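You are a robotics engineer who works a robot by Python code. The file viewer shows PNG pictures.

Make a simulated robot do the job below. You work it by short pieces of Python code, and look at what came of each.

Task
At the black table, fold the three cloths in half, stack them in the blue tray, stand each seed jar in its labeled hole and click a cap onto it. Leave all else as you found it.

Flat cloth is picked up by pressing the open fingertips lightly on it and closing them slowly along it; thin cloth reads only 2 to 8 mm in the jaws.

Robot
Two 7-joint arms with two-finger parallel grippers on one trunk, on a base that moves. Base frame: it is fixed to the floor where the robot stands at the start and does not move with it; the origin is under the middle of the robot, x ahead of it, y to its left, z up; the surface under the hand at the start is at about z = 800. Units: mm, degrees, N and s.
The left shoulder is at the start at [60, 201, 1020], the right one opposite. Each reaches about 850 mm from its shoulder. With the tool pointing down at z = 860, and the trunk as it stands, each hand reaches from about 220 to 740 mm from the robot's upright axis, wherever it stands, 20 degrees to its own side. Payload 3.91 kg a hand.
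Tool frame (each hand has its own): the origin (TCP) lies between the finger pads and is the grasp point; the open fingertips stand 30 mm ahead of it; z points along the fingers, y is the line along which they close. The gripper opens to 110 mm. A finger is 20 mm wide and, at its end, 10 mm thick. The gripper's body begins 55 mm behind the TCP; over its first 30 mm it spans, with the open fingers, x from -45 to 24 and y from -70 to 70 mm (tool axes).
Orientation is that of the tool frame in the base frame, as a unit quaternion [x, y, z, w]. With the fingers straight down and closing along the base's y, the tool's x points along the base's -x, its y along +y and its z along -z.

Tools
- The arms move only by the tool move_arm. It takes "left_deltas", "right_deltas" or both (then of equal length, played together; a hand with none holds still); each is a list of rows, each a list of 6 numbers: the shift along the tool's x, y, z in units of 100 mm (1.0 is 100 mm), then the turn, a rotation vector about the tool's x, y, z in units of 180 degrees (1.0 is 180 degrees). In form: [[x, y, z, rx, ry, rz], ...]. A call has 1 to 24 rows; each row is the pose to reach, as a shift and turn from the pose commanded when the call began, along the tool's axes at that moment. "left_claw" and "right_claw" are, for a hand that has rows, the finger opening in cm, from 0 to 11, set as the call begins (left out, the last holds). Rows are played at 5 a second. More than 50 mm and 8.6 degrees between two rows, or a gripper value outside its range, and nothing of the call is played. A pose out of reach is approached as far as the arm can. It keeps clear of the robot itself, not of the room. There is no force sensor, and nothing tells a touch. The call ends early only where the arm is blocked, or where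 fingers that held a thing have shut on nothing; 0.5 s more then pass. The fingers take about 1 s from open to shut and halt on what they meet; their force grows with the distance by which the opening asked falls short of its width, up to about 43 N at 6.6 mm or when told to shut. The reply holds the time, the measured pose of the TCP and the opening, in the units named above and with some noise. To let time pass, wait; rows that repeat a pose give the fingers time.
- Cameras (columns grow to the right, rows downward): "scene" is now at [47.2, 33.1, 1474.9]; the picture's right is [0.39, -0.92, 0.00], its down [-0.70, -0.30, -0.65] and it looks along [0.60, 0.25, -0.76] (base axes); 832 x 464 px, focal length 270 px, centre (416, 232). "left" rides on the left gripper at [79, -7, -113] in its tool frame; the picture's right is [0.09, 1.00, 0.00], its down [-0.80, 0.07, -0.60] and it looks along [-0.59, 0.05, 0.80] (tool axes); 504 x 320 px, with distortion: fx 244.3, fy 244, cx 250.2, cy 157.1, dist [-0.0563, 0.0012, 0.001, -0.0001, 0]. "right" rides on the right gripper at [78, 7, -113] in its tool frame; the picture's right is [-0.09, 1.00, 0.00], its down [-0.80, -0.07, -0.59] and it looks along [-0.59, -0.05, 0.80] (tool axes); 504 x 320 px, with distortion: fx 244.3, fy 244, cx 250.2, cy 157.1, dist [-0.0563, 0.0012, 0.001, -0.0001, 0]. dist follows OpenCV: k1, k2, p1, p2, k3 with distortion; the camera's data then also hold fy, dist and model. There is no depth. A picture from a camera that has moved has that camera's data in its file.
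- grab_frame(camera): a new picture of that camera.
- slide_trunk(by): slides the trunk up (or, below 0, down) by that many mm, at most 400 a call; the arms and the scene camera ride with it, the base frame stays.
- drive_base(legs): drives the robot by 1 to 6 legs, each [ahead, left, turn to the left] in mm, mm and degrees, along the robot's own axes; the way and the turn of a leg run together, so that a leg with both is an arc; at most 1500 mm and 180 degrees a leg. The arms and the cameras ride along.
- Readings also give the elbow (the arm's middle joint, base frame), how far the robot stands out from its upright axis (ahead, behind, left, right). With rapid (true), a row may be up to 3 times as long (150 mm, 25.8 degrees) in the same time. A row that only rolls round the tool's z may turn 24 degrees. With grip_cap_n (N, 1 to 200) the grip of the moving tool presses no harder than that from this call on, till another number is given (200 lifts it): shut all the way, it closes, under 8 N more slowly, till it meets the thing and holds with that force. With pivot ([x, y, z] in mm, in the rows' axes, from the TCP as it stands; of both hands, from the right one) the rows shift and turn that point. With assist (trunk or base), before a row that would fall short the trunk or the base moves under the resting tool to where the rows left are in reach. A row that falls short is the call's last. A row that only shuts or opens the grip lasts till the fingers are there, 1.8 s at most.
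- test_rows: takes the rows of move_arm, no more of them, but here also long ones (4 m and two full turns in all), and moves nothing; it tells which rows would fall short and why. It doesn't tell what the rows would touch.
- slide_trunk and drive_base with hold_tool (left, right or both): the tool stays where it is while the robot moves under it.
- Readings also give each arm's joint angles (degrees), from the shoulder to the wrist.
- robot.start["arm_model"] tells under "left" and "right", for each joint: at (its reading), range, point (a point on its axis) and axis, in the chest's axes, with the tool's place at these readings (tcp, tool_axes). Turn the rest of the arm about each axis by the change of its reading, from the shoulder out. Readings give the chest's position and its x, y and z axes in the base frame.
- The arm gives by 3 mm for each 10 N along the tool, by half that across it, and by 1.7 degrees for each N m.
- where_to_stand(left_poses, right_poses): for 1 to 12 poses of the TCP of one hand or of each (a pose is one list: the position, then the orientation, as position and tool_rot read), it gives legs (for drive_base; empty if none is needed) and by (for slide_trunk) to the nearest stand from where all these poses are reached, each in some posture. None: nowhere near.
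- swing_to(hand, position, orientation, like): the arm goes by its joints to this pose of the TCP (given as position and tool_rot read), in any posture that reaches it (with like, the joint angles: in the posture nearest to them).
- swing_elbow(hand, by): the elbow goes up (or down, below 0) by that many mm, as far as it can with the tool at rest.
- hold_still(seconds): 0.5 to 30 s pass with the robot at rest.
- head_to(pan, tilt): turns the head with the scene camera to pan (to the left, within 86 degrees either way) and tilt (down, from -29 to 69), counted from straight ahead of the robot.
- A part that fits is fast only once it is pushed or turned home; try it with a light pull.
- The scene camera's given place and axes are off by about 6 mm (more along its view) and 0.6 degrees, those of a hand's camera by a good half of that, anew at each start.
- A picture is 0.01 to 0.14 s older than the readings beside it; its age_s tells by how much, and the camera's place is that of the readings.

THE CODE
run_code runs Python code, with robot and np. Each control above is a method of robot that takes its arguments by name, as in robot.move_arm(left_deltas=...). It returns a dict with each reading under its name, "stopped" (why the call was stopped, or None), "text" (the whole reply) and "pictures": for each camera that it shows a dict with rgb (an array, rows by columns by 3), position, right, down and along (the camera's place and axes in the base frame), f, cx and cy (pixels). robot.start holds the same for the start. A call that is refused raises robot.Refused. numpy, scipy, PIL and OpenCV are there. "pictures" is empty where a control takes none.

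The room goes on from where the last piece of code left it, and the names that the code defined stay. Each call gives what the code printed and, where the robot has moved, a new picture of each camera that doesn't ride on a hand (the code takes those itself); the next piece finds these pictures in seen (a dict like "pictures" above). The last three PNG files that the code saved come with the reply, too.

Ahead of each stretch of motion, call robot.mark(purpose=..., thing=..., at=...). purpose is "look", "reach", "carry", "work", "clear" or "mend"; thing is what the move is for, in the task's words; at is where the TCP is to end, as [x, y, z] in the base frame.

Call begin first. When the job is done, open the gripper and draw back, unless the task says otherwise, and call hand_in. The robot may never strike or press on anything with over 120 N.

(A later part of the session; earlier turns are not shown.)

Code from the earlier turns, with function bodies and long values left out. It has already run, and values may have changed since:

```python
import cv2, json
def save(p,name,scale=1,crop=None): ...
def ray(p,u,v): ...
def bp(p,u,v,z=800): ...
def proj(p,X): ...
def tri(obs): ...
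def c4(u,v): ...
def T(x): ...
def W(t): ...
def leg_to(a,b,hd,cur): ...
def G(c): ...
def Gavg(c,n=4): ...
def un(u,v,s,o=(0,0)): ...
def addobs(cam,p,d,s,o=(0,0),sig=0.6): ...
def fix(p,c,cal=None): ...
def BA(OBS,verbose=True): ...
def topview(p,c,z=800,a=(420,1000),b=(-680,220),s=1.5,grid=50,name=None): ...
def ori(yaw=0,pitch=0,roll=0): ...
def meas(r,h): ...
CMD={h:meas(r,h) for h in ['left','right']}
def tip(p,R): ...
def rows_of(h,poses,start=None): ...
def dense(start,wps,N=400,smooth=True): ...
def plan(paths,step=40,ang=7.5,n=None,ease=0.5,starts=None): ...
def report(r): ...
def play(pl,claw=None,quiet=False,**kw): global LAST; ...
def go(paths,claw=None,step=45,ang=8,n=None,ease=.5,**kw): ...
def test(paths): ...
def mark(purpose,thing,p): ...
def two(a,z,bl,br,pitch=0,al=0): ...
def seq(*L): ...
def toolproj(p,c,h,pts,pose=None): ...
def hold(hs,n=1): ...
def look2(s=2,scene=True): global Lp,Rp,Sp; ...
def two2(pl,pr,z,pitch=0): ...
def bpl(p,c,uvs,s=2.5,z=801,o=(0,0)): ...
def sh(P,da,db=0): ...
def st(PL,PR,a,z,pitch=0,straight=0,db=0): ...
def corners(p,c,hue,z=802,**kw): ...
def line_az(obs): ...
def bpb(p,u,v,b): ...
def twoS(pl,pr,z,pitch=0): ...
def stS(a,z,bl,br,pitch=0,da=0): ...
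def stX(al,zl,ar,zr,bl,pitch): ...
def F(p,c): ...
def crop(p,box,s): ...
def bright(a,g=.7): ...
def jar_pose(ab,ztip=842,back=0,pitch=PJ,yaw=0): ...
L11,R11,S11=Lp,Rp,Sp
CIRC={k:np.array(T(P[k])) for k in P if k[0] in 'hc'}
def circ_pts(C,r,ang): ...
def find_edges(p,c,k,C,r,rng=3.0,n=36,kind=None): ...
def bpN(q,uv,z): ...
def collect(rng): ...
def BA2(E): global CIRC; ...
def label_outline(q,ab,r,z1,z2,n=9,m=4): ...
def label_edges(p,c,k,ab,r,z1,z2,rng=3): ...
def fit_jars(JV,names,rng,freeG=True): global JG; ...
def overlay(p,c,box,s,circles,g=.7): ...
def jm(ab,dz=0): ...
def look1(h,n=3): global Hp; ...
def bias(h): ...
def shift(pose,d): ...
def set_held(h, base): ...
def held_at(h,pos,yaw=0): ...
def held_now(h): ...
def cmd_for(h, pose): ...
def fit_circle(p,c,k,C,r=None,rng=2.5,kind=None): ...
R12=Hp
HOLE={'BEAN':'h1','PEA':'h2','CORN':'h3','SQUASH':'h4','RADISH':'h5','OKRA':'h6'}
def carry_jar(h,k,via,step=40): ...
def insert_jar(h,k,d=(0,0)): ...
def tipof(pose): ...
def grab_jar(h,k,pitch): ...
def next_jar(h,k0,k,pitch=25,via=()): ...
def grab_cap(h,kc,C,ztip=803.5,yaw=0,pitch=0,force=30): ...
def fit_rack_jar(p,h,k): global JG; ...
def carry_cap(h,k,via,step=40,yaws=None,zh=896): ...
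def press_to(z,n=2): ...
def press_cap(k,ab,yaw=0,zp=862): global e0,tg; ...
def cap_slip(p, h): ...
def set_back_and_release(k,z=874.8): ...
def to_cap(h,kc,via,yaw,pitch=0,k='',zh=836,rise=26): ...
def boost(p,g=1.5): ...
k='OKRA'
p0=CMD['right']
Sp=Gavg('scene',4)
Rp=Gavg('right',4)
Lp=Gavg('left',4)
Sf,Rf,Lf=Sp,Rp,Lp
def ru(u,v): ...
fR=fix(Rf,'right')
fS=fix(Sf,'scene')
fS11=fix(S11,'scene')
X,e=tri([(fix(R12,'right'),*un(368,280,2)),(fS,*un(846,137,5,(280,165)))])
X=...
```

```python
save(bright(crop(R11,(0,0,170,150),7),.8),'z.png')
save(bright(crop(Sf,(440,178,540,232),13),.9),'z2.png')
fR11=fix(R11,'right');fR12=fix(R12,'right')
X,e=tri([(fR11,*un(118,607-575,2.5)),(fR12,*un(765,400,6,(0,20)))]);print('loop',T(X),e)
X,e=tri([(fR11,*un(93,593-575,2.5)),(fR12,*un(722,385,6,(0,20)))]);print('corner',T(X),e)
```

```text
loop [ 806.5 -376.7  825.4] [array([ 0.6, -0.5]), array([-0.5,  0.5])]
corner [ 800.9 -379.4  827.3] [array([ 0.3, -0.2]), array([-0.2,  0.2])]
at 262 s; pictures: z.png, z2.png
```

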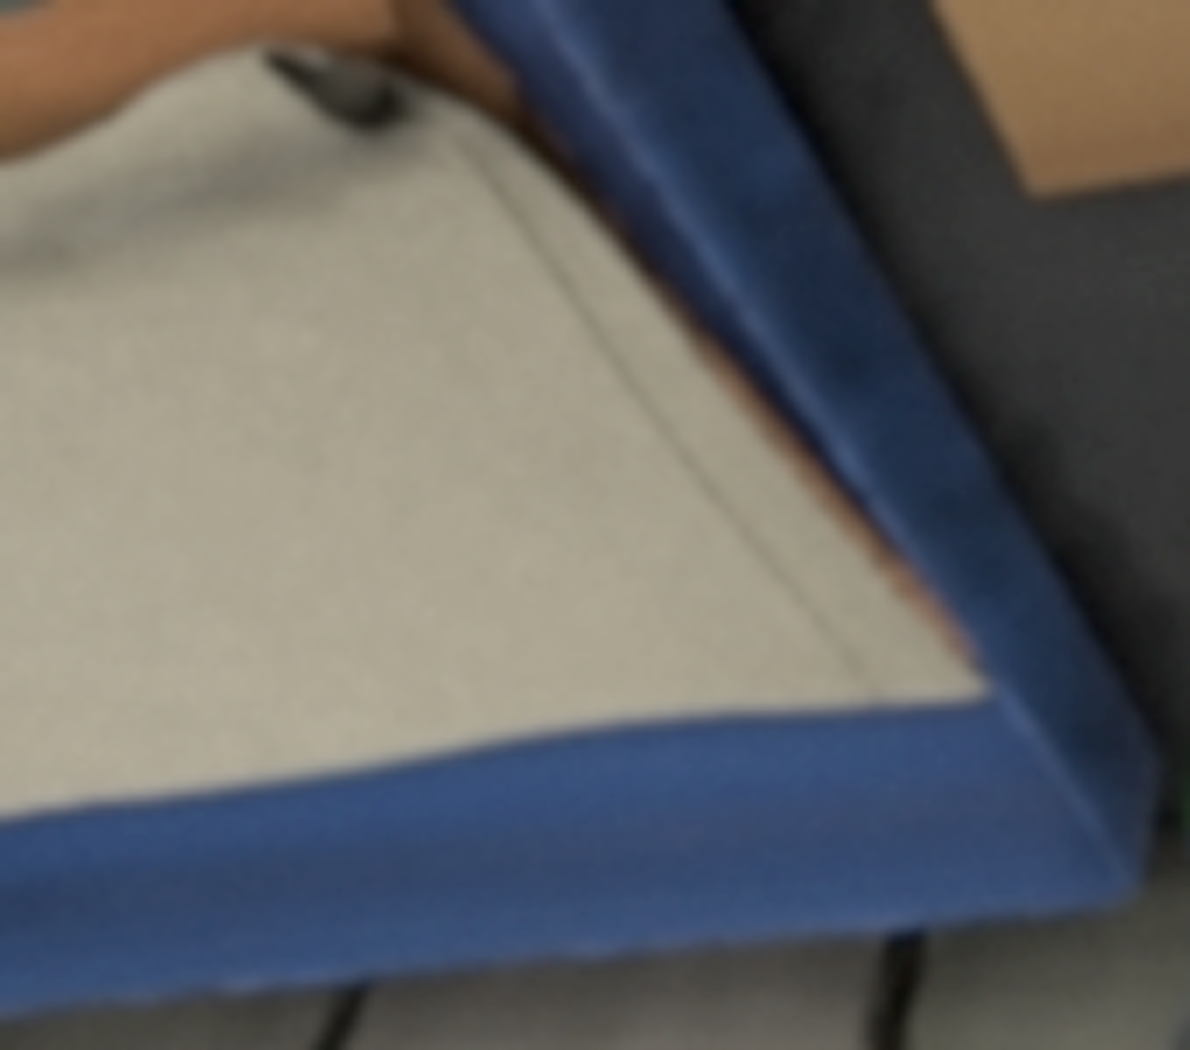

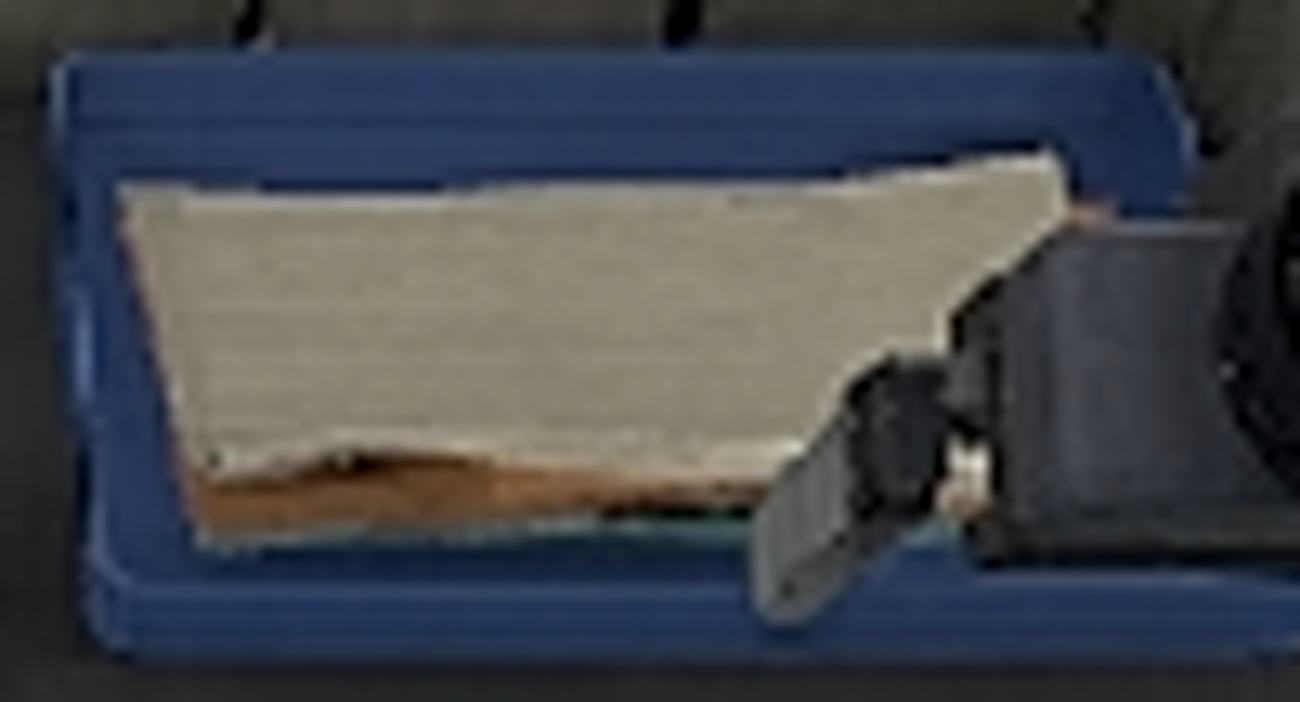

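Request:
hand_in()

```text
Handed in.
```

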